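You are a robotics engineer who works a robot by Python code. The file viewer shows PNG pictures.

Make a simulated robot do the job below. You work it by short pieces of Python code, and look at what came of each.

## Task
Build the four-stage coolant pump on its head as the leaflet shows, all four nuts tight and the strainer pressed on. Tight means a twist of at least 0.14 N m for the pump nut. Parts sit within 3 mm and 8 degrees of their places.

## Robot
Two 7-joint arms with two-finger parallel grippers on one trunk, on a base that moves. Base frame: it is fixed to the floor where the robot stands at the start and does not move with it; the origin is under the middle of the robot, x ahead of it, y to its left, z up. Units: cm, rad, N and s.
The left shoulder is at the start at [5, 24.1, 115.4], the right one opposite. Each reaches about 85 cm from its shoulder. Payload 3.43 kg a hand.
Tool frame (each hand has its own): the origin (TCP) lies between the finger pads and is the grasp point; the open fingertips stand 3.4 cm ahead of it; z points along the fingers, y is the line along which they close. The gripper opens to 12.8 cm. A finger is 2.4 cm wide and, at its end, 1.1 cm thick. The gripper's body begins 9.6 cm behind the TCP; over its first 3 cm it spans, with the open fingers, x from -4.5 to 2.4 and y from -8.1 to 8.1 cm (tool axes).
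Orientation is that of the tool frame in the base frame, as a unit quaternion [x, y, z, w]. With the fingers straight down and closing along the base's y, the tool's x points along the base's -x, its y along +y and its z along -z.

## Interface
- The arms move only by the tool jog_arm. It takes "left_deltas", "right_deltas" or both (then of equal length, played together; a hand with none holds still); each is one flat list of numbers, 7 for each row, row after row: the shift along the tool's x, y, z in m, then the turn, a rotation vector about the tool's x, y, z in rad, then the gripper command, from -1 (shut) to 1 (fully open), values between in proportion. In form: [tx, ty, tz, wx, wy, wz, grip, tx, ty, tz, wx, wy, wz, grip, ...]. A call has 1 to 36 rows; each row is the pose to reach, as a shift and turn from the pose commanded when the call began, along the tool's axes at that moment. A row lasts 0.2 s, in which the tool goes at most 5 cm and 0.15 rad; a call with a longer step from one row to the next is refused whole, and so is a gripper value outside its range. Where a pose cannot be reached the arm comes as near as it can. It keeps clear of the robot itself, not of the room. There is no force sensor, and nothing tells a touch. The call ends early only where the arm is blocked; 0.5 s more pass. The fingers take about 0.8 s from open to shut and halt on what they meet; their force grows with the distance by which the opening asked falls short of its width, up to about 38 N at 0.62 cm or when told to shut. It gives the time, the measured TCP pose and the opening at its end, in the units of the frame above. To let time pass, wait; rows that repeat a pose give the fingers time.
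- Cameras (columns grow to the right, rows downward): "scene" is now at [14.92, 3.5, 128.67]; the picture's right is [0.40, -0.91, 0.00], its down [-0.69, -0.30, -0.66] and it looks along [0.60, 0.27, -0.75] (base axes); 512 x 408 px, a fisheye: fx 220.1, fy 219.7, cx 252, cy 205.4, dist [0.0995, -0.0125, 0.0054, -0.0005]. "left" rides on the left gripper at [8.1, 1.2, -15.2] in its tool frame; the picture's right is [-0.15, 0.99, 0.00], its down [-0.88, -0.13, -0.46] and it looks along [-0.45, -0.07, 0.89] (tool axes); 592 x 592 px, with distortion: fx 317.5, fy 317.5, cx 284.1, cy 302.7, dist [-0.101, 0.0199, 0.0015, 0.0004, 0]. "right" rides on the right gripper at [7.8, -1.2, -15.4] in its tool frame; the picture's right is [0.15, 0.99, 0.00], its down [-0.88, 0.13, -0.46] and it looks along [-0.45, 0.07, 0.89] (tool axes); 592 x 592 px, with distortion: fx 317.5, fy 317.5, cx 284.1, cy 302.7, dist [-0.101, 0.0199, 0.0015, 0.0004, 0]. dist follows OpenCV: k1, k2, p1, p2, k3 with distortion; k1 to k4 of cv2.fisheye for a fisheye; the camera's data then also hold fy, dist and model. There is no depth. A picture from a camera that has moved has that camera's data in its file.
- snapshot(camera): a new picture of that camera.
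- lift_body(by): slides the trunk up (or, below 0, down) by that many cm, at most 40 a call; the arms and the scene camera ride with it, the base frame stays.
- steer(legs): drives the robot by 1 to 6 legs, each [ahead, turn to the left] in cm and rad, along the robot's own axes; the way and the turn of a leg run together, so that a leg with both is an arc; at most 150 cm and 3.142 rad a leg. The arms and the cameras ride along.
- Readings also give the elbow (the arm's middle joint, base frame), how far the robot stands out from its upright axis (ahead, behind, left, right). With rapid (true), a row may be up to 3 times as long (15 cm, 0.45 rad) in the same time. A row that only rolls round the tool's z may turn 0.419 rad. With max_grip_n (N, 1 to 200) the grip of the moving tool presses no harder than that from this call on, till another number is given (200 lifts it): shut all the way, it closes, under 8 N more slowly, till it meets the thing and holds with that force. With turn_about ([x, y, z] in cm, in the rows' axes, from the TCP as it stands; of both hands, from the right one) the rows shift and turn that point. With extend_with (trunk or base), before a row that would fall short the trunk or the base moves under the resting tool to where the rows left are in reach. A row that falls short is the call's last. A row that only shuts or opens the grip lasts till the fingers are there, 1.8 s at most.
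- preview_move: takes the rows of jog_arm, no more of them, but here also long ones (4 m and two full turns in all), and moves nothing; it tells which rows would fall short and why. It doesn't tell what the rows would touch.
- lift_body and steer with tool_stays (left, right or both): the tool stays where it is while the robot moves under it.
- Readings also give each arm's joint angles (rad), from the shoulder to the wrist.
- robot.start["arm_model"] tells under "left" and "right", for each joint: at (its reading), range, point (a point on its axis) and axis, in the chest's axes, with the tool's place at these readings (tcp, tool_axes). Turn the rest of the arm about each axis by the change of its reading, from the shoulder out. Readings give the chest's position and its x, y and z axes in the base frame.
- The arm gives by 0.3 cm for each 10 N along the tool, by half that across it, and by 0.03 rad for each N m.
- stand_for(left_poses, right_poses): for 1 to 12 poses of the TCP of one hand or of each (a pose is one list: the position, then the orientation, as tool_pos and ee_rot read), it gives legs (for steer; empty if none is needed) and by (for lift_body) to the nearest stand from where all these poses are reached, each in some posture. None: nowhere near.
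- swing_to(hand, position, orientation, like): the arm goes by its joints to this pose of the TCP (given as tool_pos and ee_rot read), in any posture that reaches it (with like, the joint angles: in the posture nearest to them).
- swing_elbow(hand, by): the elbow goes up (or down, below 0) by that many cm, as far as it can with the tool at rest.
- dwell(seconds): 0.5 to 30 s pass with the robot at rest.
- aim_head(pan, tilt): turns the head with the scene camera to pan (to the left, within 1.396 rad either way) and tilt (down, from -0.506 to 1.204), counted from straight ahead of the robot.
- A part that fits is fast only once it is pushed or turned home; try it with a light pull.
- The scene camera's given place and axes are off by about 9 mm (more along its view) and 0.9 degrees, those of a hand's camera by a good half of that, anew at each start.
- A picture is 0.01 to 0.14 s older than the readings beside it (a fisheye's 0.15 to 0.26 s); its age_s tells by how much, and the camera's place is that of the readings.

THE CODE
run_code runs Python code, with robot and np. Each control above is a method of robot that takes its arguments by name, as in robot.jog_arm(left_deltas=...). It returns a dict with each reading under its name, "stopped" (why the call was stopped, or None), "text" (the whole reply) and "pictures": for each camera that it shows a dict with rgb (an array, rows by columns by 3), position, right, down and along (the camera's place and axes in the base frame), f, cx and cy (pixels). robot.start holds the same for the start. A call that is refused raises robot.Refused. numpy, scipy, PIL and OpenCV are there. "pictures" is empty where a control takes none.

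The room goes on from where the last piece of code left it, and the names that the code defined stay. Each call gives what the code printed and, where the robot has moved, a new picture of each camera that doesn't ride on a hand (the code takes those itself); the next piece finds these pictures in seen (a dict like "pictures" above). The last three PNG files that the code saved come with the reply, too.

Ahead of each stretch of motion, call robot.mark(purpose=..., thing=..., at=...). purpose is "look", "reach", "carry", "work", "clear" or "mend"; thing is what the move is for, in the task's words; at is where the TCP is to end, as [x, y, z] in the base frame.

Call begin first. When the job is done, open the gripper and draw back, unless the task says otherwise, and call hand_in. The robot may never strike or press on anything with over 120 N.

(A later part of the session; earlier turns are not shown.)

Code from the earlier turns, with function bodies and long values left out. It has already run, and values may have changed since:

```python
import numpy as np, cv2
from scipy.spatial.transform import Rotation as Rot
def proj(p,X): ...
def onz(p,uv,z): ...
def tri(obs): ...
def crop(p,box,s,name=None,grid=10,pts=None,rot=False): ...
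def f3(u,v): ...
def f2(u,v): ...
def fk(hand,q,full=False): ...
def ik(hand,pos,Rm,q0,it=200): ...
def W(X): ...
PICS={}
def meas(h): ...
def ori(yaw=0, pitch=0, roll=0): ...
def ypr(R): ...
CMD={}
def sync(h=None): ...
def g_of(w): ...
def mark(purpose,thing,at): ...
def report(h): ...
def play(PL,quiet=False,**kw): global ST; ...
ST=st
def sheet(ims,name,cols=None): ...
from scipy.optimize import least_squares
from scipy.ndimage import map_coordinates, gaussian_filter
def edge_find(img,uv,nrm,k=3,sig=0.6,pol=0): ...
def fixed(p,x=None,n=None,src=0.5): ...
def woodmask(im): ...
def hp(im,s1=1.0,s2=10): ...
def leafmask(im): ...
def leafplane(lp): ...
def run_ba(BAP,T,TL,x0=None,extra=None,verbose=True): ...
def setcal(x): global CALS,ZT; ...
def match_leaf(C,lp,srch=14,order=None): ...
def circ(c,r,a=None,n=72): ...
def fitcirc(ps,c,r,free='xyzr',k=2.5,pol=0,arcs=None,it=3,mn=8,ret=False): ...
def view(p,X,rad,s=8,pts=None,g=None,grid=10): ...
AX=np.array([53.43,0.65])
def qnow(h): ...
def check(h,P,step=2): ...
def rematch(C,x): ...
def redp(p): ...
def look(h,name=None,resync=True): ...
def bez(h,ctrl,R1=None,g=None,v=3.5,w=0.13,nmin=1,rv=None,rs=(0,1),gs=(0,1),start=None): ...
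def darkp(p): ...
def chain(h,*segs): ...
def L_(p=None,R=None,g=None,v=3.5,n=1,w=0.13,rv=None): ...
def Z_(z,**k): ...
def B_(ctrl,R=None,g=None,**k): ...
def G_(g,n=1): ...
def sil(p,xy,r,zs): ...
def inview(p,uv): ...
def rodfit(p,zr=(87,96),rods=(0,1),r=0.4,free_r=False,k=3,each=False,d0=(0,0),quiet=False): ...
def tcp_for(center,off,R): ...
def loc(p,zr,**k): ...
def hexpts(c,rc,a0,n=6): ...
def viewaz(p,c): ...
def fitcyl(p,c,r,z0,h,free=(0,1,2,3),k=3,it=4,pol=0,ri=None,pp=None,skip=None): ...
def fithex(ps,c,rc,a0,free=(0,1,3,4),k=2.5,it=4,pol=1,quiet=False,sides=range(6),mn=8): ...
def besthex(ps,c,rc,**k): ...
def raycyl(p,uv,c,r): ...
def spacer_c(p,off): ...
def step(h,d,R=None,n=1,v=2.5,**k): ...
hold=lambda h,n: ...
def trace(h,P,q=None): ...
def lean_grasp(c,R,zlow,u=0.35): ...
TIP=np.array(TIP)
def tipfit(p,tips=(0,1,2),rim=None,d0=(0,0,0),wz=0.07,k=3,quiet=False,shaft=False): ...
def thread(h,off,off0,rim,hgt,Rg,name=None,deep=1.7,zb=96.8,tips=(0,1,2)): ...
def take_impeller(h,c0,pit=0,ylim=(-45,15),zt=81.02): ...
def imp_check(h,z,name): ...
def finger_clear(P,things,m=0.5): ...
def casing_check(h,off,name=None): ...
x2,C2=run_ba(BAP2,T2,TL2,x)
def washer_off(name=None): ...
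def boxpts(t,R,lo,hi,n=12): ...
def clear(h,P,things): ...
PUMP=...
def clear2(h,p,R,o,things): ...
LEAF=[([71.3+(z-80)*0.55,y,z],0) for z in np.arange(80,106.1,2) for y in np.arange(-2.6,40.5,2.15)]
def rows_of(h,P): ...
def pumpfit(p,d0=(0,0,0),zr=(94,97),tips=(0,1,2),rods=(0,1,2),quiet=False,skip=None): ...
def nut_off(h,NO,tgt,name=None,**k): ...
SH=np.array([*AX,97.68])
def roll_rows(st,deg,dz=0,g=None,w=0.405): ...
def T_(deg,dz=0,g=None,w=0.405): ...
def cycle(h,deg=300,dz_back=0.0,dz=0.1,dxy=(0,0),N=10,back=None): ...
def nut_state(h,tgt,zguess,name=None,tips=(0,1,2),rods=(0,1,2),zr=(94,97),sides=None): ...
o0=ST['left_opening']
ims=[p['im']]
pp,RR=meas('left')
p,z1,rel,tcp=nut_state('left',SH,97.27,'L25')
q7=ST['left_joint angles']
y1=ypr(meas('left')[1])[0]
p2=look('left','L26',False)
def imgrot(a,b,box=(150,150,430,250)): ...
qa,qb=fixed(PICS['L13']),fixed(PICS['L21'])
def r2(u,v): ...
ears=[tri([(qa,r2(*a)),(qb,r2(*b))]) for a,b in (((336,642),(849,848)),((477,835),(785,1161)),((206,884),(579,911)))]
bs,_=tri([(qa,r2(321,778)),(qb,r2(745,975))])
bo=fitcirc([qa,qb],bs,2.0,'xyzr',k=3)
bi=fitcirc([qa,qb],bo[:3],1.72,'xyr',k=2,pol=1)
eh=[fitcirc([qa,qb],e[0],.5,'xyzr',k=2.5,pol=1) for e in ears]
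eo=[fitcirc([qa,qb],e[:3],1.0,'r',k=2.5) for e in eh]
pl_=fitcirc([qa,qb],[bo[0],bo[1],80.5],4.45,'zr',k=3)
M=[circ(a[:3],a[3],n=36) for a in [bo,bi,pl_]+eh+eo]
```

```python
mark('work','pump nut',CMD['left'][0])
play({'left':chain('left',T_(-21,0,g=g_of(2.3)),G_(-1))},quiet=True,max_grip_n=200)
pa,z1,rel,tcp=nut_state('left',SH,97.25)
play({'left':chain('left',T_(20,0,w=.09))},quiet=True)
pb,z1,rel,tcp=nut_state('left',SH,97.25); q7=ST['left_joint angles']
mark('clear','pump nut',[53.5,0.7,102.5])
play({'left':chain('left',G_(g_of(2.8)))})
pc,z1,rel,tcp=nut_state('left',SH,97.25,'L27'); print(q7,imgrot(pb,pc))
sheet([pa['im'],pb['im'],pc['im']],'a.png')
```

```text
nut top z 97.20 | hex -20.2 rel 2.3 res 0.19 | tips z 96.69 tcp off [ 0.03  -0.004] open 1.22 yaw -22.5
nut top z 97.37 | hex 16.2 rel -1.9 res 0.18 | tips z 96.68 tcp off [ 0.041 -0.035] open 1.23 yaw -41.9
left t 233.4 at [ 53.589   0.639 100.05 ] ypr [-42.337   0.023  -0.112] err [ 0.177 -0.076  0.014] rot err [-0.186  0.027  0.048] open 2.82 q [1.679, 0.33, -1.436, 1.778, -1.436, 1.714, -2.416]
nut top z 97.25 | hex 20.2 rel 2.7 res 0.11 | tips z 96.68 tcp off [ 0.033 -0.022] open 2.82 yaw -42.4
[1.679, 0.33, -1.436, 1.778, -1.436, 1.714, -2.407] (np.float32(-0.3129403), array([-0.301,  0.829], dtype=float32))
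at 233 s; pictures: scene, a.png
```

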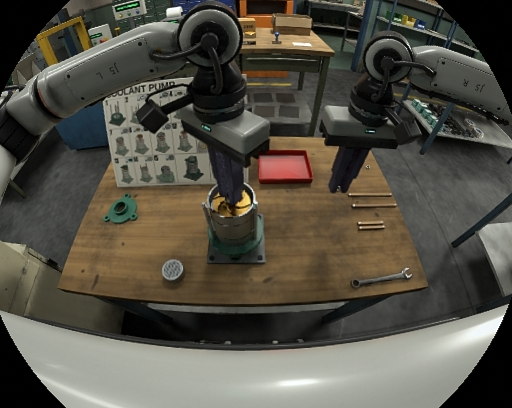

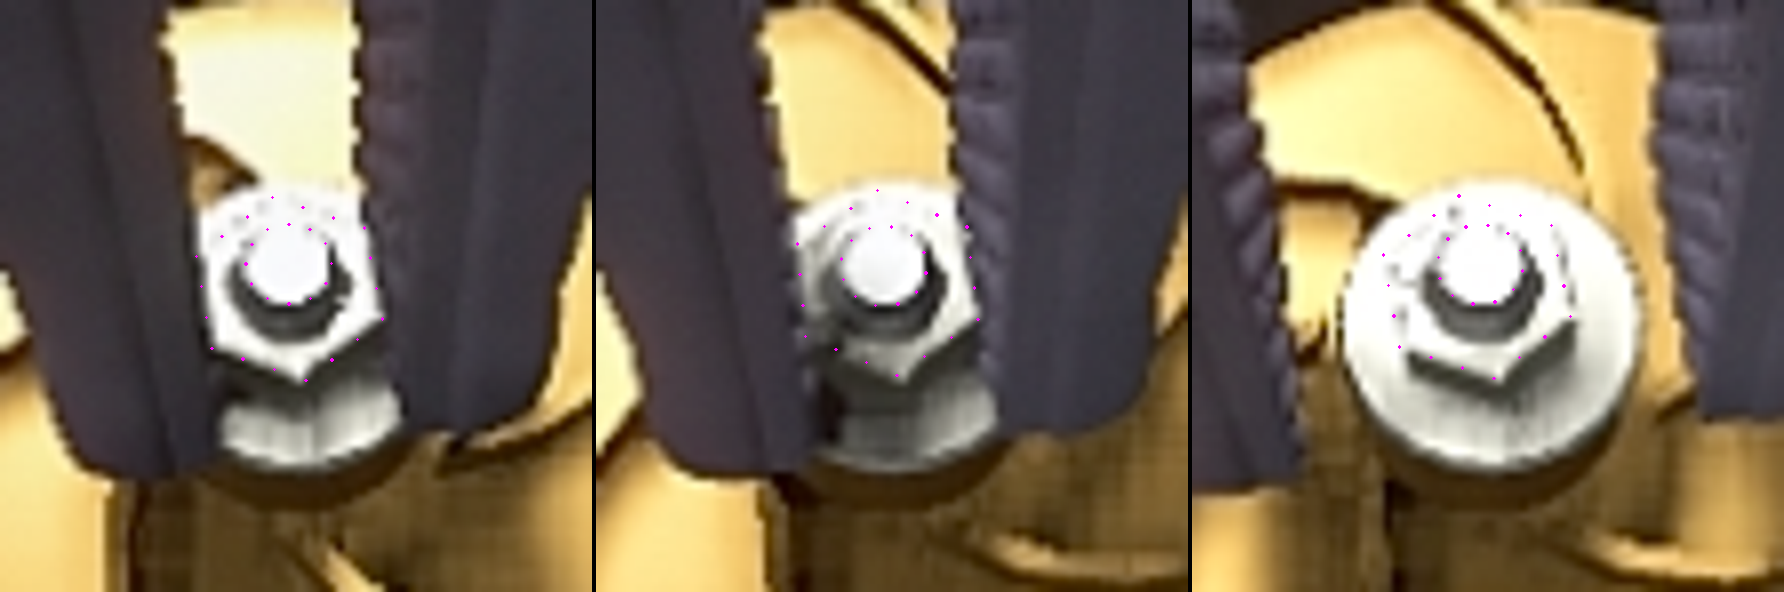

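```python
mark('work','pump nut',CMD['left'][0])
play({'left':chain('left',G_(g_of(0.4)))},quiet=True,max_grip_n=20); print(ST['left_opening'],ST['left_joint angles'][6])
play({'left':chain('left',T_(12,0,w=.08))},quiet=True); print(ST['left_opening'],ST['left_joint angles'][6])
pb,z1,rel,tcp=nut_state('left',SH,97.25)
mark('clear','pump nut',[53.5,0.7,102.5])
play({'left':chain('left',G_(g_of(2.8)))})
pd,z1,rel,tcp=nut_state('left',SH,97.25,'L28'); print(imgrot(pb,pd))
sheet([pc['im'],pb['im'],pd['im']],'a.png')
```

```text
1.27 -2.414
1.36 -2.62
nut top z 97.24 | hex 22.4 rel 16.6 res 0.23 | tips z 96.76 tcp off [ 0.033 -0.029] open 1.36 yaw -54.1
left t 236.5 at [ 53.598   0.605 100.08 ] ypr [-54.074   0.253  -0.04 ] err [ 0.186 -0.11   0.044] rot err [-0.316 -0.148  0.311] open 2.82 q [1.669, 0.328, -1.424, 1.778, -1.442, 1.721, -2.62]
nut top z 96.95 | hex 23.0 rel 17.1 res 0.23 | tips z 96.68 tcp off [-0.014 -0.004] open 2.82 yaw -54.2
(np.float32(0.04852779), array([ 0.377, -0.281], dtype=float32))
at 237 s; pictures: scene, a.png
```

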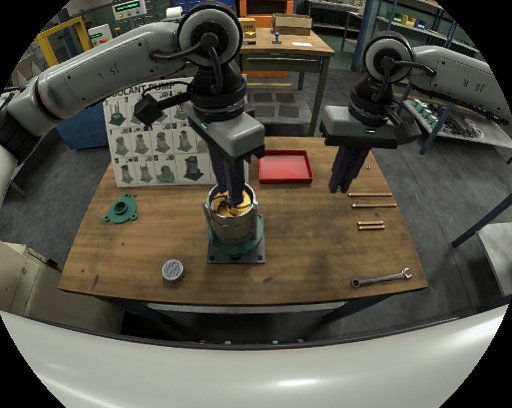

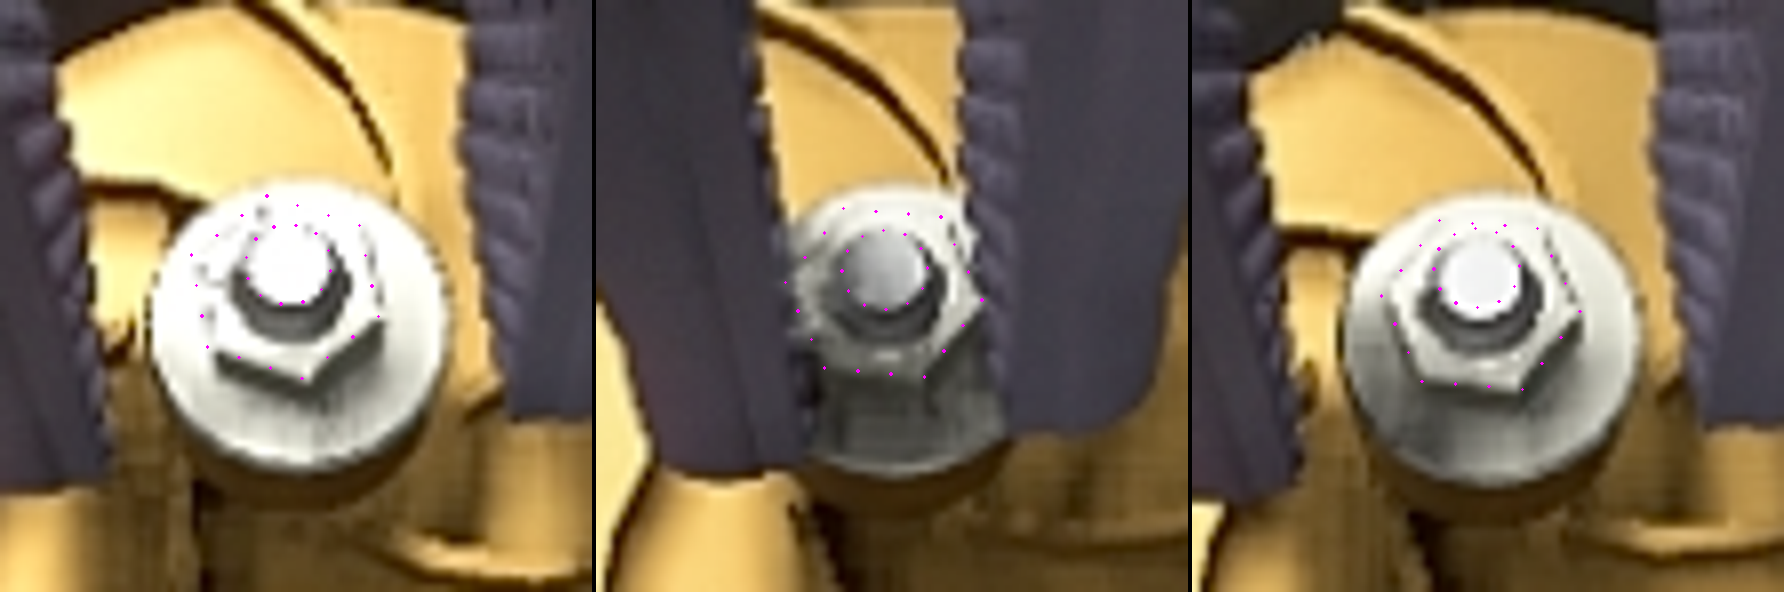

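```python
Rc=ori(3.3); gc=np.array([62.29,34.66,84.2])
mark('reach','cover',gc)
Pl=chain('left',Z_(102.4,v=2.5),B_([[54,3,105],[62,31,103],gc+[0,0,4.5]],Rc,g_of(6.0),rs=(0,.7),gs=(0,.6)))
print(clear('left',Pl[1:],PUMP),clear('left',Pl,LEAF)); check('left',Pl)
play({'left':Pl})
def earfit(p,c,ang,zt=0.75,z0=80,free=(0,1,2),k=2.5,ears=(0,1,2),quiet=False):
    """cover pose from its ear holes: x=[cx,cy,angle,z of ear tops]"""
    x=np.array([c[0],c[1],ang,z0+zt]); a=np.arange(0,360,10.); fr=list(free)
    def pts(x,da=0,dr=0): return np.vstack([circ(circ([x[0],x[1],x[3]],5.2,[x[2]+120*i])[0],.52+dr,a+da) for i in ears])
    for it in range(4):
        uv=proj(p,pts(x)); t=proj(p,pts(x,.5))-uv; t/=np.linalg.norm(t,axis=1,keepdims=True); n=np.c_[-t[:,1],t[:,0]]
        n*=np.sign(((proj(p,pts(x,0,.02))-uv)*n).sum(1))[:,None]
        e,m=edge_find(p['rgb'],uv,n,k,pol=1); ok=(m>8)&inview(p,uv)
        def f(y):
            z=x.copy(); z[fr]=y; return ((proj(p,pts(z))-e)*n).sum(1)[ok]
        s=least_squares(f,x[fr],loss='cauchy',f_scale=.3); x[fr]=s.x; k=max(1.2,k*.7)
    if not quiet: print('  cover',x,'res',round(float(np.median(abs(s.fun))),2),ok.sum())
    p['dbg']=pts(x); return x
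pl=look('left','L29'); cv=earfit(pl,[62.29,34.66],3.3,free=(0,1,2,3))
bo=fitcirc([pl],[cv[0],cv[1],82.05],2.15,'zr',k=2.5); bi=fitcirc([pl],[cv[0],cv[1],82.05],1.8,'zr',k=2,pol=1); pp=fitcirc([pl],[cv[0],cv[1],80.5],4.5,'zr',k=2)
view(pl,[cv[0],cv[1],81],7,14,[pl['dbg'],circ(bo[:3],bo[3]),circ(bi[:3],bi[3]),circ(pp[:3],pp[3])],g=.8).rotate(180).save('a.png')
```

```text
2.04 9.29
left rows 15 worst 0.0 q [ 1.462  1.063 -1.526  1.587 -1.624  1.522 -2.56 ]
left t 240.3 at [62.313 34.721 88.65 ] ypr [3.465 0.247 0.068] err [ 0.023  0.061 -0.05 ] rot err [ 0.082 -0.243  0.165] open 6.05 q [1.501, 1.066, -1.559, 1.593, -1.607, 1.52, -2.552]
  cover [62.257 34.648  3.111 80.708] res 0.1 108
  circ [62.257 34.648 81.691  2.042] med res 0.37 90
  circ [62.257 34.648 82.14   1.878] med res 0.14 90
  circ [62.257 34.648 80.64   4.485] med res 0.17 77
at 240 s; pictures: scene, a.png
```

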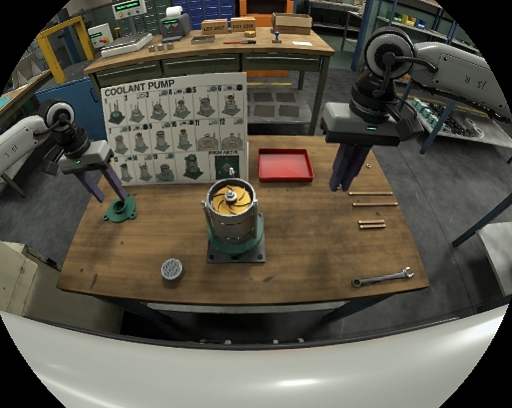

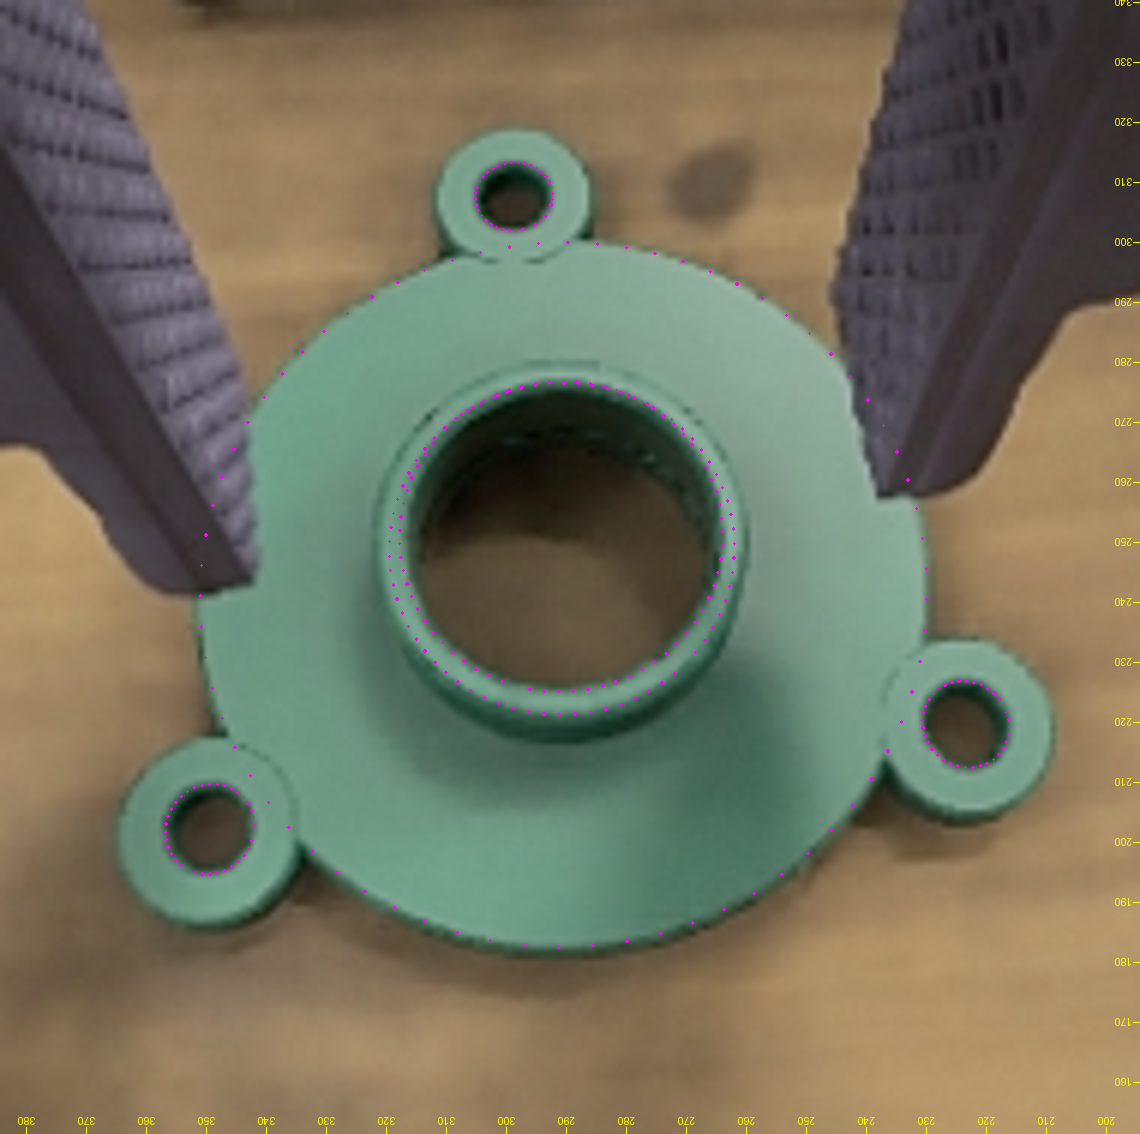

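```python
gc=np.array([cv[0],cv[1],84.32]); Rc=ori(cv[2])
play({'left':chain('left',L_(gc+[0,0,1.3],Rc,g_of(5.6),n=2),L_(gc,n=2),G_(g_of(3.4)))},max_grip_n=20)
pl=look('left'); t,R=pl['tl']; cv=earfit(pl,cv[:2],cv[2],zt=.7); CO=R.T@([cv[0],cv[1],80.7]-t); CAng=cv[2]-ypr(R)[0]; print(CO,CAng)
Rp=Rot.from_euler('z',-cv[2],degrees=True).as_matrix()@R
tp=tcp_for([53.47,0.7,98.9+0.7],CO,Rp)
Pl=chain('left',B_([t+[-1,-1,17],[55,14,109],tp+[0,0,1.2]],Rp),L_(tp,n=2))
for a in Pl[:-2]:
    c=a[0]+a[1]@CO; assert c[2]-.7>99.3 or np.linalg.norm(c[:2]-AX)>13.5,c
print(clear('left',Pl,LEAF))
mark('carry','cover',tp)
play({'left':Pl})
def cover_off(name=None,**k):
    p=look('left',name); t,R=p['tl']; c=t+R@CO
    cv=earfit(p,c,ypr(R)[0]+CAng,zt=0,z0=c[2],quiet=True); E=p['dbg']
    dd=np.r_[rodfit(p,(90,96),quiet=True),0]; o=cv[:2]-AX-dd[:2]; print('cover off',o,'angle',round(cv[2],2),'bottom z',round(c[2]-.7,2),'pump d',dd)
    view(p,c,7,10,[E,p['dbg']]+[circ(TIP[i,:3]+dd,.31,n=12) for i in range(3)],g=.8).rotate(180).save('a.png')
    return p,o,cv[2],c[2]-.7
pl,o,ang,zb=cover_off('L30')
```

```text
left t 242.8 at [62.226 34.466 84.35 ] ypr [2.993 0.022 0.112] err [-0.031 -0.182  0.03 ] rot err [ 0.113 -0.016 -0.118] open 4.4 q [1.419, 1.049, -1.583, 1.569, -1.649, 1.428, -2.562]
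  cover [62.188 34.519  3.26  80.7  ] res 0.41 108
[ 0.011 -0.018  3.641] 0.3128507139088681
8.64
left t 246.9 at [ 53.718   0.923 103.29 ] ypr [-0.265  0.226 -0.037] err [0.23  0.211 0.049] rot err [-0.129 -0.337  0.047] open 4.4 q [1.813, 0.333, -1.487, 1.744, -1.318, 1.686, -1.712]
cover off [0.235 0.104] angle -0.17 bottom z 98.9 pump d [0.075 0.048 0.   ]
at 247 s; pictures: scene, a.png
```

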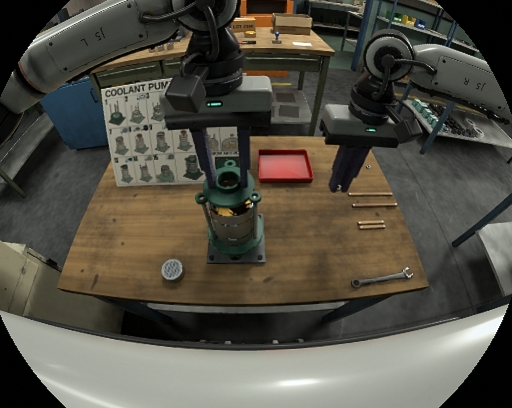

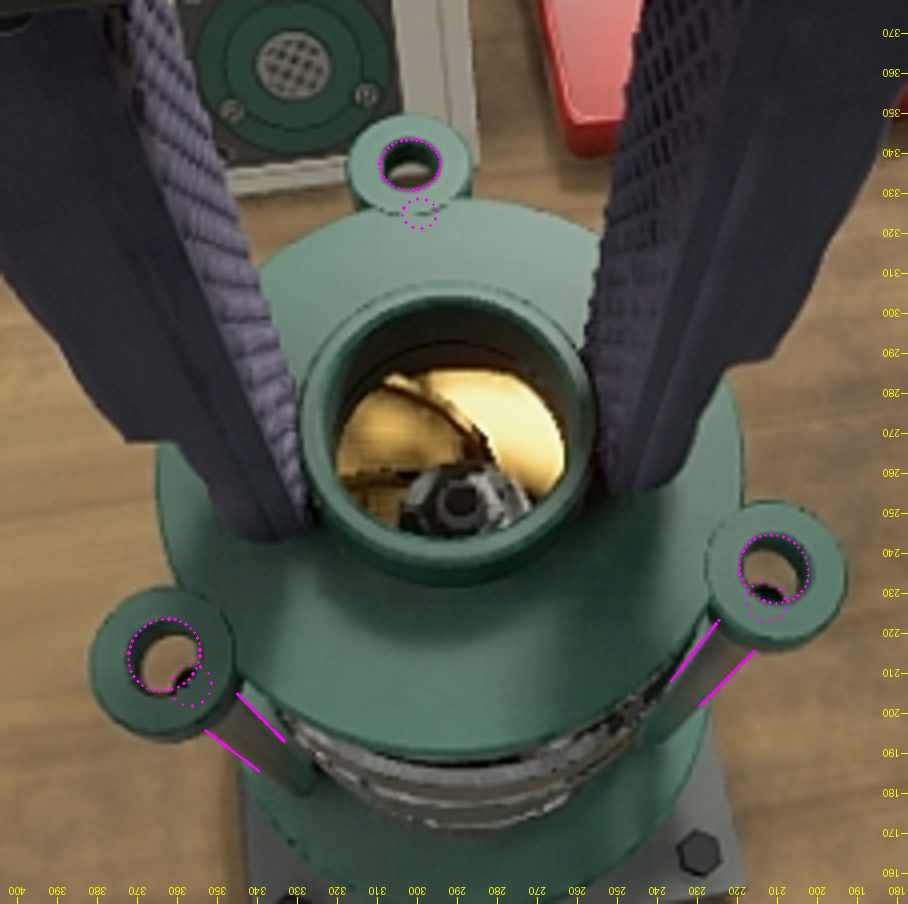

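```python
t,R=pl['tl']; cv=earfit(pl,(t+R@CO)[:2],0,zt=0,z0=(t+R@CO)[2],free=(0,1,2,3)); print(R.T@([cv[0],cv[1],cv[3]]-t))
CO=(CO+R.T@([cv[0],cv[1],cv[3]]-t))/2
pl,o,ang,zb=cover_off()
for k in range(3):
    Rn=Rot.from_euler('z',-ang*.7,degrees=True).as_matrix()@ori(ypr(CMD['left'][1])[0])
    step('left',[-o[0]*.85,-o[1]*.85,min(0,98.62-zb)],Rn,quiet=True)
    pl,o,ang,zb=cover_off()
    if np.hypot(*o)<.09 and abs(ang)<.6: break
```

```text
cover [53.712  0.812 -0.174 99.667] res 0.23 100
[ 0.015 -0.002  3.57 ]
cover off [0.219 0.113] angle -0.18 bottom z 98.93 pump d [0.077 0.045 0.   ]
cover off [-0.007 -0.014] angle -0.25 bottom z 98.74 pump d [0.015 0.03  0.   ]
at 247 s; pictures: scene, a.png
```

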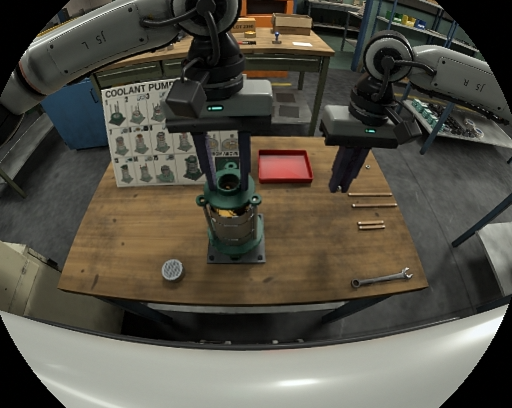

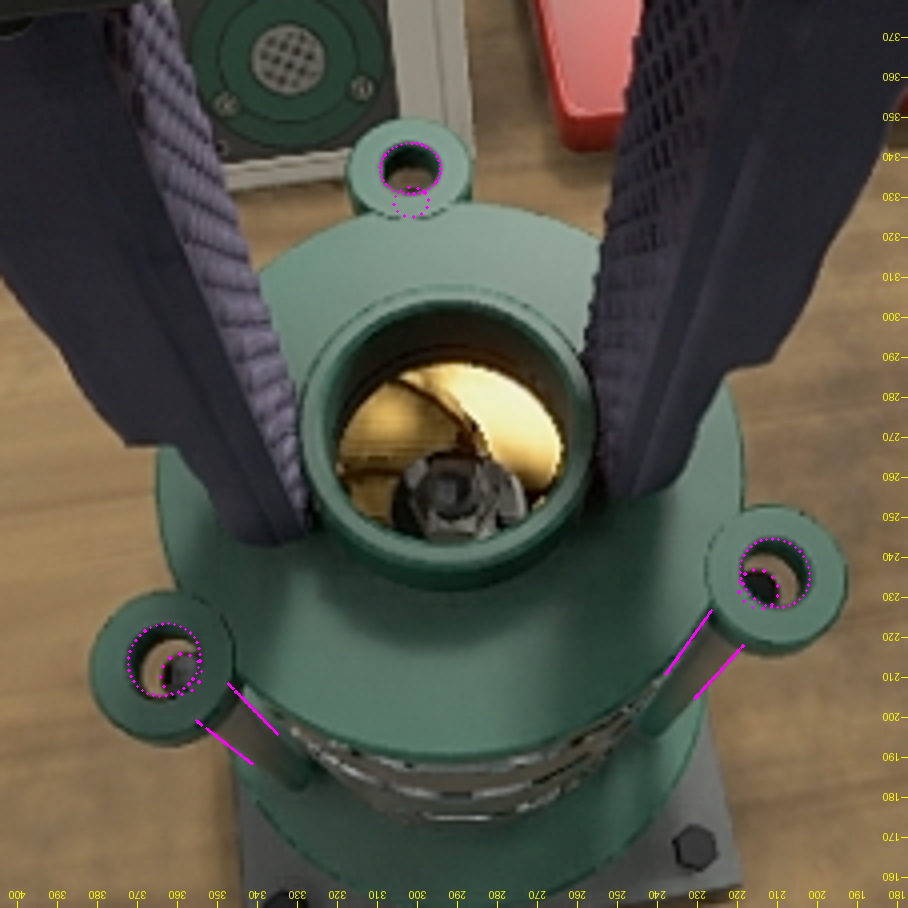

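```python
step('left',[0,0,97.3-zb],n=4)
keep=(CMD['left'][0].copy(),CMD['left'][1].copy())
pl,o,ang,zb=cover_off('L31'); CMD['left']=keep
```

```text
left t 248.7 at [ 53.438   0.786 101.64 ] ypr [-0.265  0.208 -0.15 ] err [-0.005  0.097  0.034] rot err [ 0.013 -0.216  0.07 ] open 4.4 q [1.785, 0.335, -1.506, 1.77, -1.347, 1.658, -1.695]
cover off [-0.073 -0.057] angle -0.41 bottom z 97.27 pump d [0.087 0.159 0.   ]
at 249 s; pictures: scene, a.png
```

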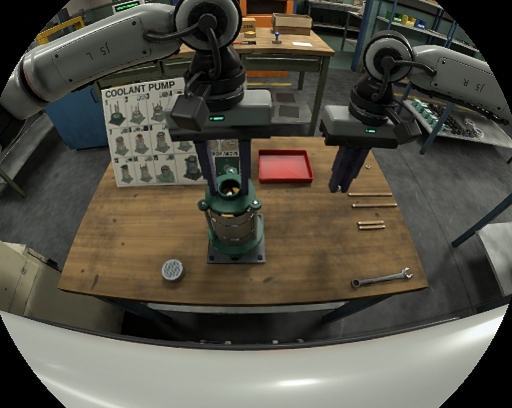

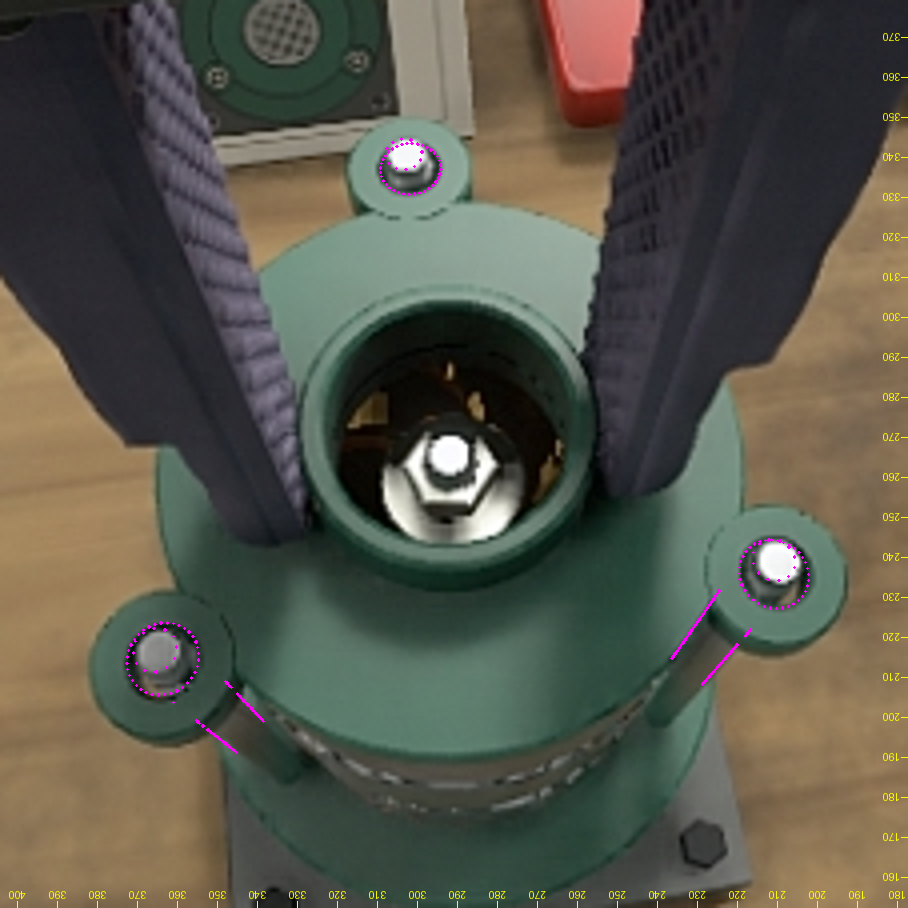

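```python
step('left',[0.04,0.02,96.33-zb],n=2)
mark('clear','cover',[53.5,0.7,104])
play({'left':chain('left',G_(g_of(5.6)))})
pl=look('left','L32',False); dd=tipfit(pl); t,R=pl['tl']
cv=earfit(pl,AX+dd[:2],0,zt=.7,z0=96.4,free=(0,1,2,3),k=1.5); pp=fitcirc([pl],[cv[0],cv[1],97.03],4.49,'xyz',k=2); print('cover off',pp[:2]-AX-dd[:2],'plate top',pp[2]-dd[2])
view(pl,[*AX,97],7,9,[pl['dbg']],g=.8).rotate(180).save('a.png')
cL3,cR3,cL1,cL0,cL2,cR1,cR0,cS2,cS0=C2[:9]; c20=C2[10]
n4=besthex([c20],[88.4,43.07,80.65],.75,pol=-1)
print('leaflet foot L',onz(c20,[r2(825,678)],80),onz(C2[9],[r2(226,572)],80))
print('rear sheet',tri([(cR1,r2(558,424)),(cS2,(248,141.5))]), onz(cR1,[r2(558,424),r2(523,558)],80.1))
print('leaflet top L/R',tri([(cS0,(145,88.5)),(fixed(PICS['S3']),(101.5,87.5))]),tri([(cS0,(267.5,83.5)),(cS2,(246.5,73.5))]))
print('shelf corner',tri([(cS0,f3(1043,928)),(cR0,f2(490,442))]),tri([(cS0,f3(480,890)),(cR0,f2(983,372))]))
print('knees',tri([(cL0,f2(545,225)),(cR0,f2(812,255))]),tri([(cL1,r2(720,945)),(cR1,r2(445,940))]))
sheet([crop(cR1,(300,300,400,410),6,rot=True,grid=0),crop(PICS['S3'],(60,60,270,200),4,grid=20)],'b.png')
```

```text
left t 249.4 at [ 53.564   0.753 100.76 ] ypr [-0.265  0.226 -0.037] err [0.081 0.044 0.099] rot err [ 0.126 -0.235  0.07 ] open 4.4 q [1.772, 0.335, -1.517, 1.775, -1.363, 1.648, -1.695]
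left t 250.1 at [ 53.498   0.713 100.55 ] ypr [0.205 0.245 0.075] err [ 0.014  0.003 -0.111] rot err [ 0.239 -0.254  0.541] open 5.56 q [1.772, 0.335, -1.518, 1.775, -1.365, 1.646, -1.686]
  tips d [-0.03   0.062 -0.08 ] res 0.2 90 -> axis [53.4    0.712]
  cover [53.339  0.752  0.355 97.143] res 0.22 83
  circ [53.428  0.749 97.056  4.49 ] med res 0.26 65
cover off [0.028 0.037] plate top 97.13546709483545
  hex [ 88.444  43.133  80.65    0.748 -17.118] res 0.11
leaflet foot L [[71.411 39.607 80.   ]] [[71.551 39.965 80.   ]]
rear sheet (array([90.447, -2.394, 80.249]), [0.06, 0.06]) [[90.52  -2.416 80.1  ]
 [71.812 -2.412 80.1  ]]
leaflet top L/R (array([ 90.253,  42.017, 105.263]), [0.1, 0.1]) (array([ 81.056,  -2.366, 108.119]), [0.15, 0.15])
shelf corner (array([ 40.617, -39.807,  37.926]), [0.6, 0.6]) (array([44.081, 45.842, 26.428]), [0.7, 0.7])
knees (array([21.842, 11.019, 41.598]), [0.02, 0.02]) (array([30.761,  4.925, 39.992]), [0.28, 0.28])
at 250 s; pictures: scene, a.png, b.png
```

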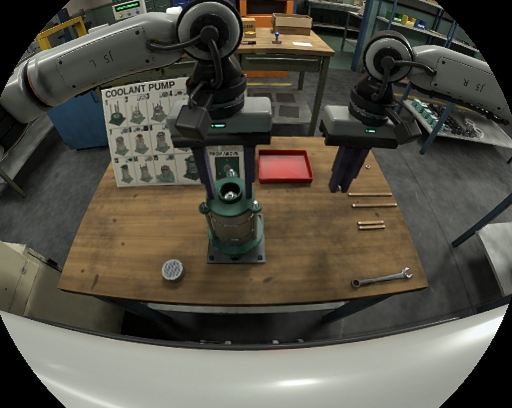

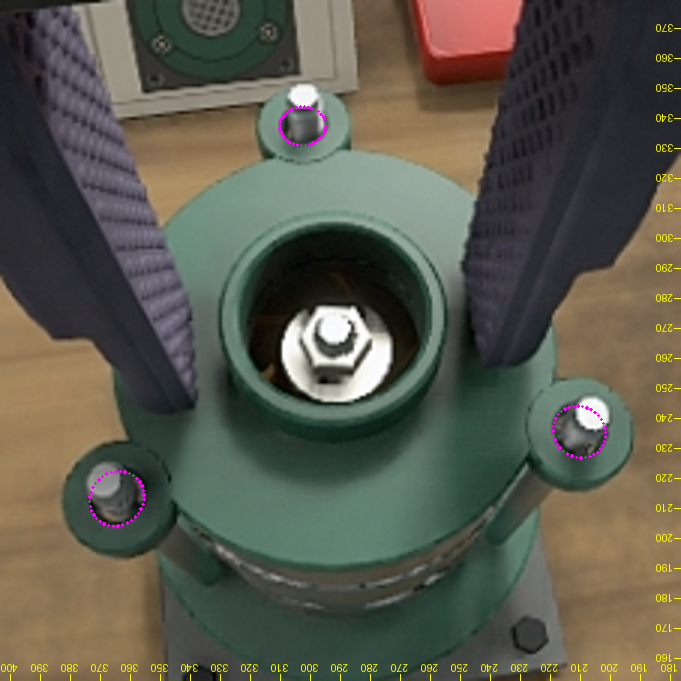

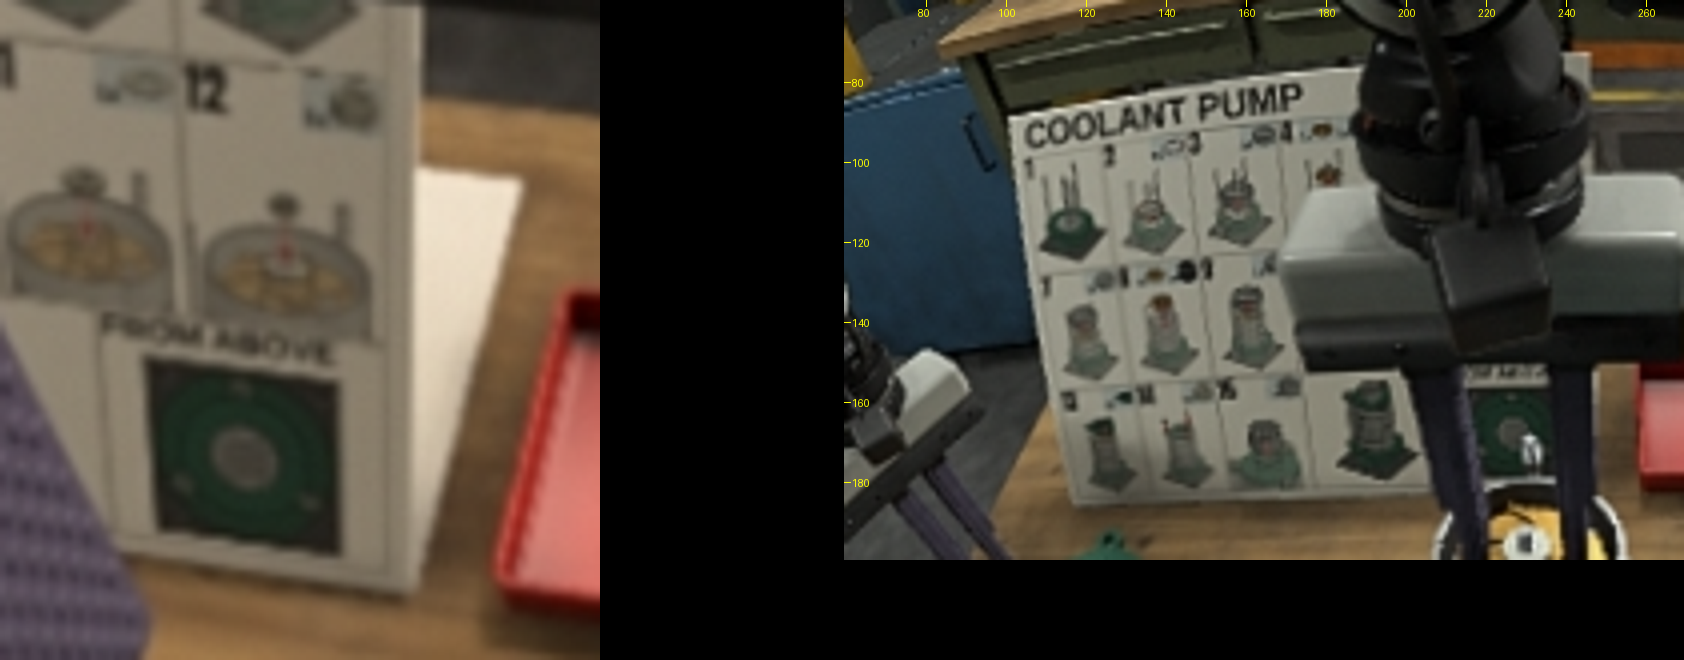

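```python
LEAF=[([71.4+(z-80)*0.555+dx,y,z],0) for z in np.arange(80,106.6,.75) for y in list(np.arange(-2.4,38,4))+[38,39,39.95] for dx in (0,.4)]
def trace2(h,P,ch,phi,q=None):
    q=qnow(h) if q is None else q; Rc=Rot.from_euler('z',phi,degrees=True).as_matrix(); worst=0
    for p,R,g in P:
        q,e,er=ik(h,Rc.T@(p-ch),Rc.T@R,q,30); worst=max(worst,e+er*20)
    _,_,Pj,_=fk(h,q,True)
    return q,worst,Pj@Rc.T+ch
ch0=W(ST['chest position'])
for fw,phi in ((0,0),(5,0),(4,-12)):
  ch=ch0+[fw,0,0]
  for yaw in (-30,-38,-46):
    for pit in (35,42,50,57):
        R=ori(yaw,pit); g=lean_grasp([88.44,43.13],R,80.12,.75)
        P=chain('left',Z_(104),B_([[58,25,106],[g[0]-12,g[1]+8,96],g],R,g_of(2.3)))
        q,wst,Pj=trace2('left',P[::2]+P[-1:],ch,phi)
        if wst<.3: print(fw,phi,yaw,pit,'clear',clear('left',P[-1:],LEAF),q.round(2),'elbow',Pj[3].round(0),'wrist',Pj[5].round(0),'cam z',(g+R@[9.5,0,-15.3])[2].round(1))
```

```text
at 250 s; pictures: none, as the robot has not moved
```

```python
for q4 in (0.04,0.2,0.3,0.45,0.64):
    q=qnow('left').copy(); q[3]=q4; _,_,Pj,_=fk('left',q,True); print(q4,np.linalg.norm(Pj[5]-Pj[1]).round(1),end='; ')
print(ch0)
for fw,phi in ((0,0),(5,0),(4,-12)):
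  ch=ch0+[fw,0,0]; sh=ch+Rot.from_euler('z',phi,degrees=True).apply([5,24.1,0])
  for yaw in (-30,-38):
    for pit in (42,50,57,65):
        R=ori(yaw,pit); g=lean_grasp([88.44,43.13],R,80.12,.75); wr=g-23.6*R[:,2]
        P=chain('left',Z_(104),B_([[58,25,106],[g[0]-12,g[1]+8,96],g],R,g_of(2.3)))
        q,wst,Pj=trace2('left',P[::2]+P[-1:],ch,phi)
        print(fw,phi,yaw,pit,'dist',np.linalg.norm(wr-sh).round(1),'short',round(wst,1),'clear',clear('left',P[-1:],LEAF),q.round(2))
```

```text
0.04 61.1; 0.2 61.1; 0.3 60.9; 0.45 60.4; 0.64 59.2; [ 13.649  -2.276 115.51 ]
0 0 -30 42 dist 64.1 short 21.9 clear 0.64 [ 1.5   0.93 -1.56  1.25 -1.83  0.87 -2.95]
0 0 -30 50 dist 63.5 short 20.3 clear 1.08 [ 1.69  1.05 -1.94  1.39 -1.75  0.54 -2.93]
0 0 -30 57 dist 63.3 short 20.9 clear 1.64 [ 1.82  1.1  -2.16  1.47 -1.73  0.35 -2.92]
0 0 -30 65 dist 63.6 short 21.0 clear 2.2 [ 1.75  1.12 -2.1   1.45 -1.76  0.23 -2.91]
0 0 -38 42 dist 66.2 short 27.0 clear 1.68 [ 1.26  0.85 -1.19  1.27 -2.11  0.99 -2.8 ]
0 0 -38 50 dist 65.9 short 27.5 clear 2.45 [ 1.33  0.93 -1.33  1.33 -2.06  0.84 -2.79]
0 0 -38 57 dist 66.0 short 28.8 clear 3.18 [ 1.49  1.04 -1.57  1.44 -1.97  0.68 -2.77]
0 0 -38 65 dist 66.5 short 24.8 clear 3.9 [ 1.86  1.17 -2.17  1.54 -1.73  0.28 -2.97]
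5 0 -30 42 dist 59.9 short 22.1 clear 0.64 [ 1.98  1.18 -2.18  1.64 -1.74  0.67 -2.88]
5 0 -30 50 dist 59.4 short 20.2 clear 1.08 [ 1.92  1.2  -2.19  1.62 -1.78  0.5  -2.87]
5 0 -30 57 dist 59.4 short 20.4 clear 1.64 [ 1.93  1.24 -2.23  1.63 -1.8   0.38 -2.87]
5 0 -30 65 dist 59.8 short 7.3 clear 2.2 [ 1.3   0.8  -2.26  0.54 -2.48 -0.83 -1.99]
5 0 -38 42 dist 62.0 short 21.7 clear 1.68 [ 1.77  1.13 -1.97  1.55 -1.75  0.69 -2.98]
5 0 -38 50 dist 61.9 short 22.4 clear 2.45 [ 1.89  1.2  -2.15  1.62 -1.74  0.52 -2.98]
5 0 -38 57 dist 62.1 short 30.4 clear 3.18 [ 1.91  1.28 -2.01  1.77 -1.93  0.63 -2.71]
5 0 -38 65 dist 62.8 short 12.4 clear 3.9 [ 1.3   0.74 -2.48  0.42 -2.35 -1.01 -1.99]
4 -12 -30 42 dist 57.5 short 14.0 clear 0.64 [-0.19  1.51 -0.23  1.65 -2.04  0.32 -2.89]
4 -12 -30 50 dist 57.2 short 9.7 clear 1.08 [ 1.21  1.38 -1.8   1.4  -1.96  0.03 -2.9 ]
4 -12 -30 57 dist 57.3 short 8.9 clear 1.64 [ 1.29  1.36 -1.98  1.34 -1.89 -0.18 -2.9 ]
4 -12 -30 65 dist 58.0 short 8.4 clear 2.2 [-0.98  1.86  0.12  1.25 -2.42 -0.54 -2.13]
4 -12 -38 42 dist 59.7 short 21.3 clear 1.68 [-0.75  2.06 -0.09  1.59 -1.5  -0.04 -2.98]
4 -12 -38 50 dist 59.7 short 12.9 clear 2.45 [ 1.17  1.39 -1.77  1.41 -2.25 -0.04 -2.7 ]
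4 -12 -38 57 dist 60.1 short 11.6 clear 3.18 [ 1.02  1.34 -1.76  1.23 -2.24 -0.38 -2.65]
4 -12 -38 65 dist 60.9 short 12.8 clear 3.9 [ 0.77  1.39 -1.43  1.39 -1.9  -0.28 -2.98]
at 250 s; pictures: none, as the robot has not moved
```

```python
def line_fit(ps,x0,z0,ys):
    best=[]
    for x in np.arange(38,50,.25):
        for z in np.arange(10,48,.5):
            s=0
            for p in ps:
                G=p.setdefault('G',gaussian_filter(p['rgb'].astype(np.float32).mean(2),.7))
                a=proj(p,np.c_[np.full(len(ys),x+.6),ys,np.full(len(ys),z)]); b=proj(p,np.c_[np.full(len(ys),x-.6),ys,np.full(len(ys),z)])
                d=map_coordinates(G,[a[:,1],a[:,0]],order=1)-map_coordinates(G,[b[:,1],b[:,0]],order=1); s+=min(np.median(d),25)
            best.append((s,x,z))
    return sorted(best)[::-1][:6]
print(line_fit([cS0,cR0,cL0,cS2],41,30,np.arange(-25,25,2.)))
for fw,phi in ((3,0),(5,0),(3,-8),(4,-12)):
  ch=ch0+[fw,0,-.2]; sh=ch+Rot.from_euler('z',phi,degrees=True).apply([5,24.1,0])
  for yaw in (-25,-30,-36):
    for pit in (48,57):
        R=ori(yaw+180,-pit); g=lean_grasp2=None
        Rf=ori(yaw,pit); g=lean_grasp([88.44,43.13],Rf,80.12,.8); wr=g-23.6*R[:,2]
        P=chain('left',Z_(104),B_([[58,25,106],[62,40,104]],ori(120)),B_([[g[0]-14,g[1]+9,98],g],R,g_of(2.3)))
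        q,wst,Pj=trace2('left',P[::2]+P[-1:],ch,phi)
        print(fw,phi,yaw,pit,'dist',np.linalg.norm(wr-sh).round(1),'short',round(wst,1),'clear',clear('left',P[-1:],LEAF),q.round(2),Pj[3].round(0))
```

```text
[(100, np.float64(45.0), np.float64(18.5)), (100, np.float64(45.0), np.float64(18.0)), (100, np.float64(44.75), np.float64(20.5)), (100, np.float64(44.75), np.float64(20.0)), (100, np.float64(44.75), np.float64(19.5)), (100, np.float64(44.75), np.float64(19.0))]
3 0 -25 48 dist 59.7 short 0.0 clear 0.2 [ 1.2   0.79 -1.4   0.57 -0.87  0.74 -1.1 ] [ 43.  43. 107.]
3 0 -25 57 dist 59.3 short 0.0 clear 0.68 [ 1.09  0.84 -1.31  0.62 -0.63  0.66 -1.34] [ 42.  44. 105.]
3 0 -30 48 dist 61.1 short 0.0 clear 0.96 [ 1.23  0.64 -1.35  0.22 -0.8   0.95 -1.35] [ 46.  39. 107.]
3 0 -30 57 dist 60.9 short 0.0 clear 1.62 [ 1.13  0.7  -1.28  0.31 -0.59  0.89 -1.52] [ 44.  40. 105.]
3 0 -36 48 dist 62.9 short 1.7 clear 1.9 [ 1.23  0.63 -1.32  0.19 -0.8   1.02 -1.44] [ 46.  39. 107.]
3 0 -36 57 dist 62.9 short 1.9 clear 2.76 [ 1.14  0.69 -1.25  0.27 -0.62  0.98 -1.58] [ 45.  40. 105.]
5 0 -25 48 dist 58.1 short 0.0 clear 0.2 [ 1.2   0.91 -1.47  0.77 -0.85  0.66 -1.03] [ 43.  45. 108.]
5 0 -25 57 dist 57.8 short 0.0 clear 0.68 [ 1.07  0.94 -1.37  0.8  -0.58  0.58 -1.32] [ 41.  46. 106.]
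5 0 -30 48 dist 59.5 short 0.0 clear 0.96 [ 1.2   0.84 -1.43  0.6  -0.78  0.8  -1.21] [ 44.  44. 107.]
5 0 -30 57 dist 59.3 short 0.0 clear 1.62 [ 1.09  0.87 -1.35  0.62 -0.54  0.75 -1.45] [ 43.  44. 106.]
5 0 -36 48 dist 61.2 short 0.1 clear 1.9 [ 1.24  0.62 -1.38  0.13 -0.73  1.08 -1.49] [ 49.  38. 107.]
5 0 -36 57 dist 61.4 short 0.2 clear 2.76 [ 1.16  0.65 -1.33  0.13 -0.52  1.08 -1.65] [ 48.  39. 105.]
3 -8 -25 48 dist 57.5 short 0.0 clear 0.2 [ 1.21  1.09 -1.59  0.83 -0.66  0.61 -1.11] [ 43.  45. 110.]
3 -8 -25 57 dist 57.3 short 0.0 clear 0.68 [ 1.08  1.12 -1.53  0.85 -0.29  0.54 -1.47] [ 42.  46. 108.]
3 -8 -30 48 dist 58.9 short 0.0 clear 0.96 [ 1.19  1.03 -1.55  0.67 -0.6   0.76 -1.27] [ 45.  44. 109.]
3 -8 -30 57 dist 58.9 short 0.0 clear 1.62 [ 1.09  1.06 -1.52  0.68 -0.27  0.72 -1.55] [ 44.  45. 108.]
3 -8 -36 48 dist 60.7 short 0.0 clear 1.9 [ 1.19  0.9  -1.51  0.37 -0.55  0.98 -1.45] [ 47.  41. 108.]
3 -8 -36 57 dist 60.9 short 0.0 clear 2.76 [ 1.11  0.89 -1.49  0.31 -0.28  1.01 -1.66] [ 47.  41. 106.]
4 -12 -25 48 dist 55.8 short 0.0 clear 0.2 [ 1.29  1.26 -1.79  0.98 -0.49  0.53 -1.18] [ 44.  46. 112.]
4 -12 -25 57 dist 55.7 short 0.0 clear 0.68 [ 1.18  1.28 -1.77  0.98  0.02  0.49 -1.66] [ 43.  47. 111.]
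4 -12 -30 48 dist 57.2 short 0.0 clear 0.96 [ 1.26  1.21 -1.76  0.85 -0.41  0.67 -1.33] [ 45.  46. 111.]
4 -12 -30 57 dist 57.3 short 0.0 clear 1.62 [ 1.17  1.23 -1.77  0.84  0.02  0.65 -1.69] [ 44.  46. 110.]
4 -12 -36 48 dist 59.0 short 0.0 clear 1.9 [ 1.23  1.13 -1.71  0.66 -0.36  0.85 -1.46] [ 47.  44. 110.]
4 -12 -36 57 dist 59.4 short 0.0 clear 2.76 [ 1.13  1.13 -1.74  0.62 -0.01  0.87 -1.73] [ 46.  44. 109.]
at 250 s; pictures: none, as the robot has not moved
```

```python
play({'left':chain('left',Z_(104.3,v=2))},quiet=True)
mark('reach','nut',[59.7,-2.3,104.3])
ST=robot.steer(legs=[[6,-0.07]]); print(ST['text']); sync(); report('left'); report('right'); print(W(ST['chest position']))
```

```text
t: 253.3
left_tool_pos: [51.78, 18.12, 104.32]
left_ee_rot: [-0.158, 0.987, 0.0, 0.003]
left_opening: 5.56
left_joint angles: [1.826, 0.326, -1.468, 1.733, -1.302, 1.709, -1.698]
left_elbow: [36.95, 43.66, 123.36]
right_tool_pos: [61.91, -1.65, 97.81]
right_ee_rot: [-0.159, 0.987, 0.0, -0.002]
right_opening: 1.27
right_joint angles: [1.946, 0.761, -1.848, 1.88, -1.314, 1.48, -2.077]
right_elbow: [54.45, -30.48, 123.76]
trunk travel left (down, up): [-32.6, 7.5]
robot x, y, heading: [14.62, 2.97, 0.321]
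stands out: [48.0, 28.0, 37.6, 50.8]
chest position: [14.81, 2.76, 115.5]
chest axes: [[0.9503, 0.3114, 0.0], [-0.3114, 0.9503, 0.0], [0.0, 0.0, 1.0]]
head pan, tilt: [0.002, 0.948]
stopped in leg 1: the robot was blocked (the scanner: something stands in the base's way); the commanded pose is now the measured one
left t 253.3 at [ 54.858   0.363 104.32 ] ypr [-0.718  0.34  -0.054] err [0. 0. 0.] rot err [0. 0. 0.] open 5.56 q [1.826, 0.326, -1.468, 1.733, -1.302, 1.709, -1.698]
right t 253.3 at [ 58.035 -21.622  97.81 ] ypr [-0.605 -0.226  0.036] err [0. 0. 0.] rot err [0. 0. 0.] open 1.27 q [1.946, 0.761, -1.848, 1.88, -1.314, 1.48, -2.077]
[ 14.905  -2.188 115.5  ]
at 253 s; pictures: scene
```

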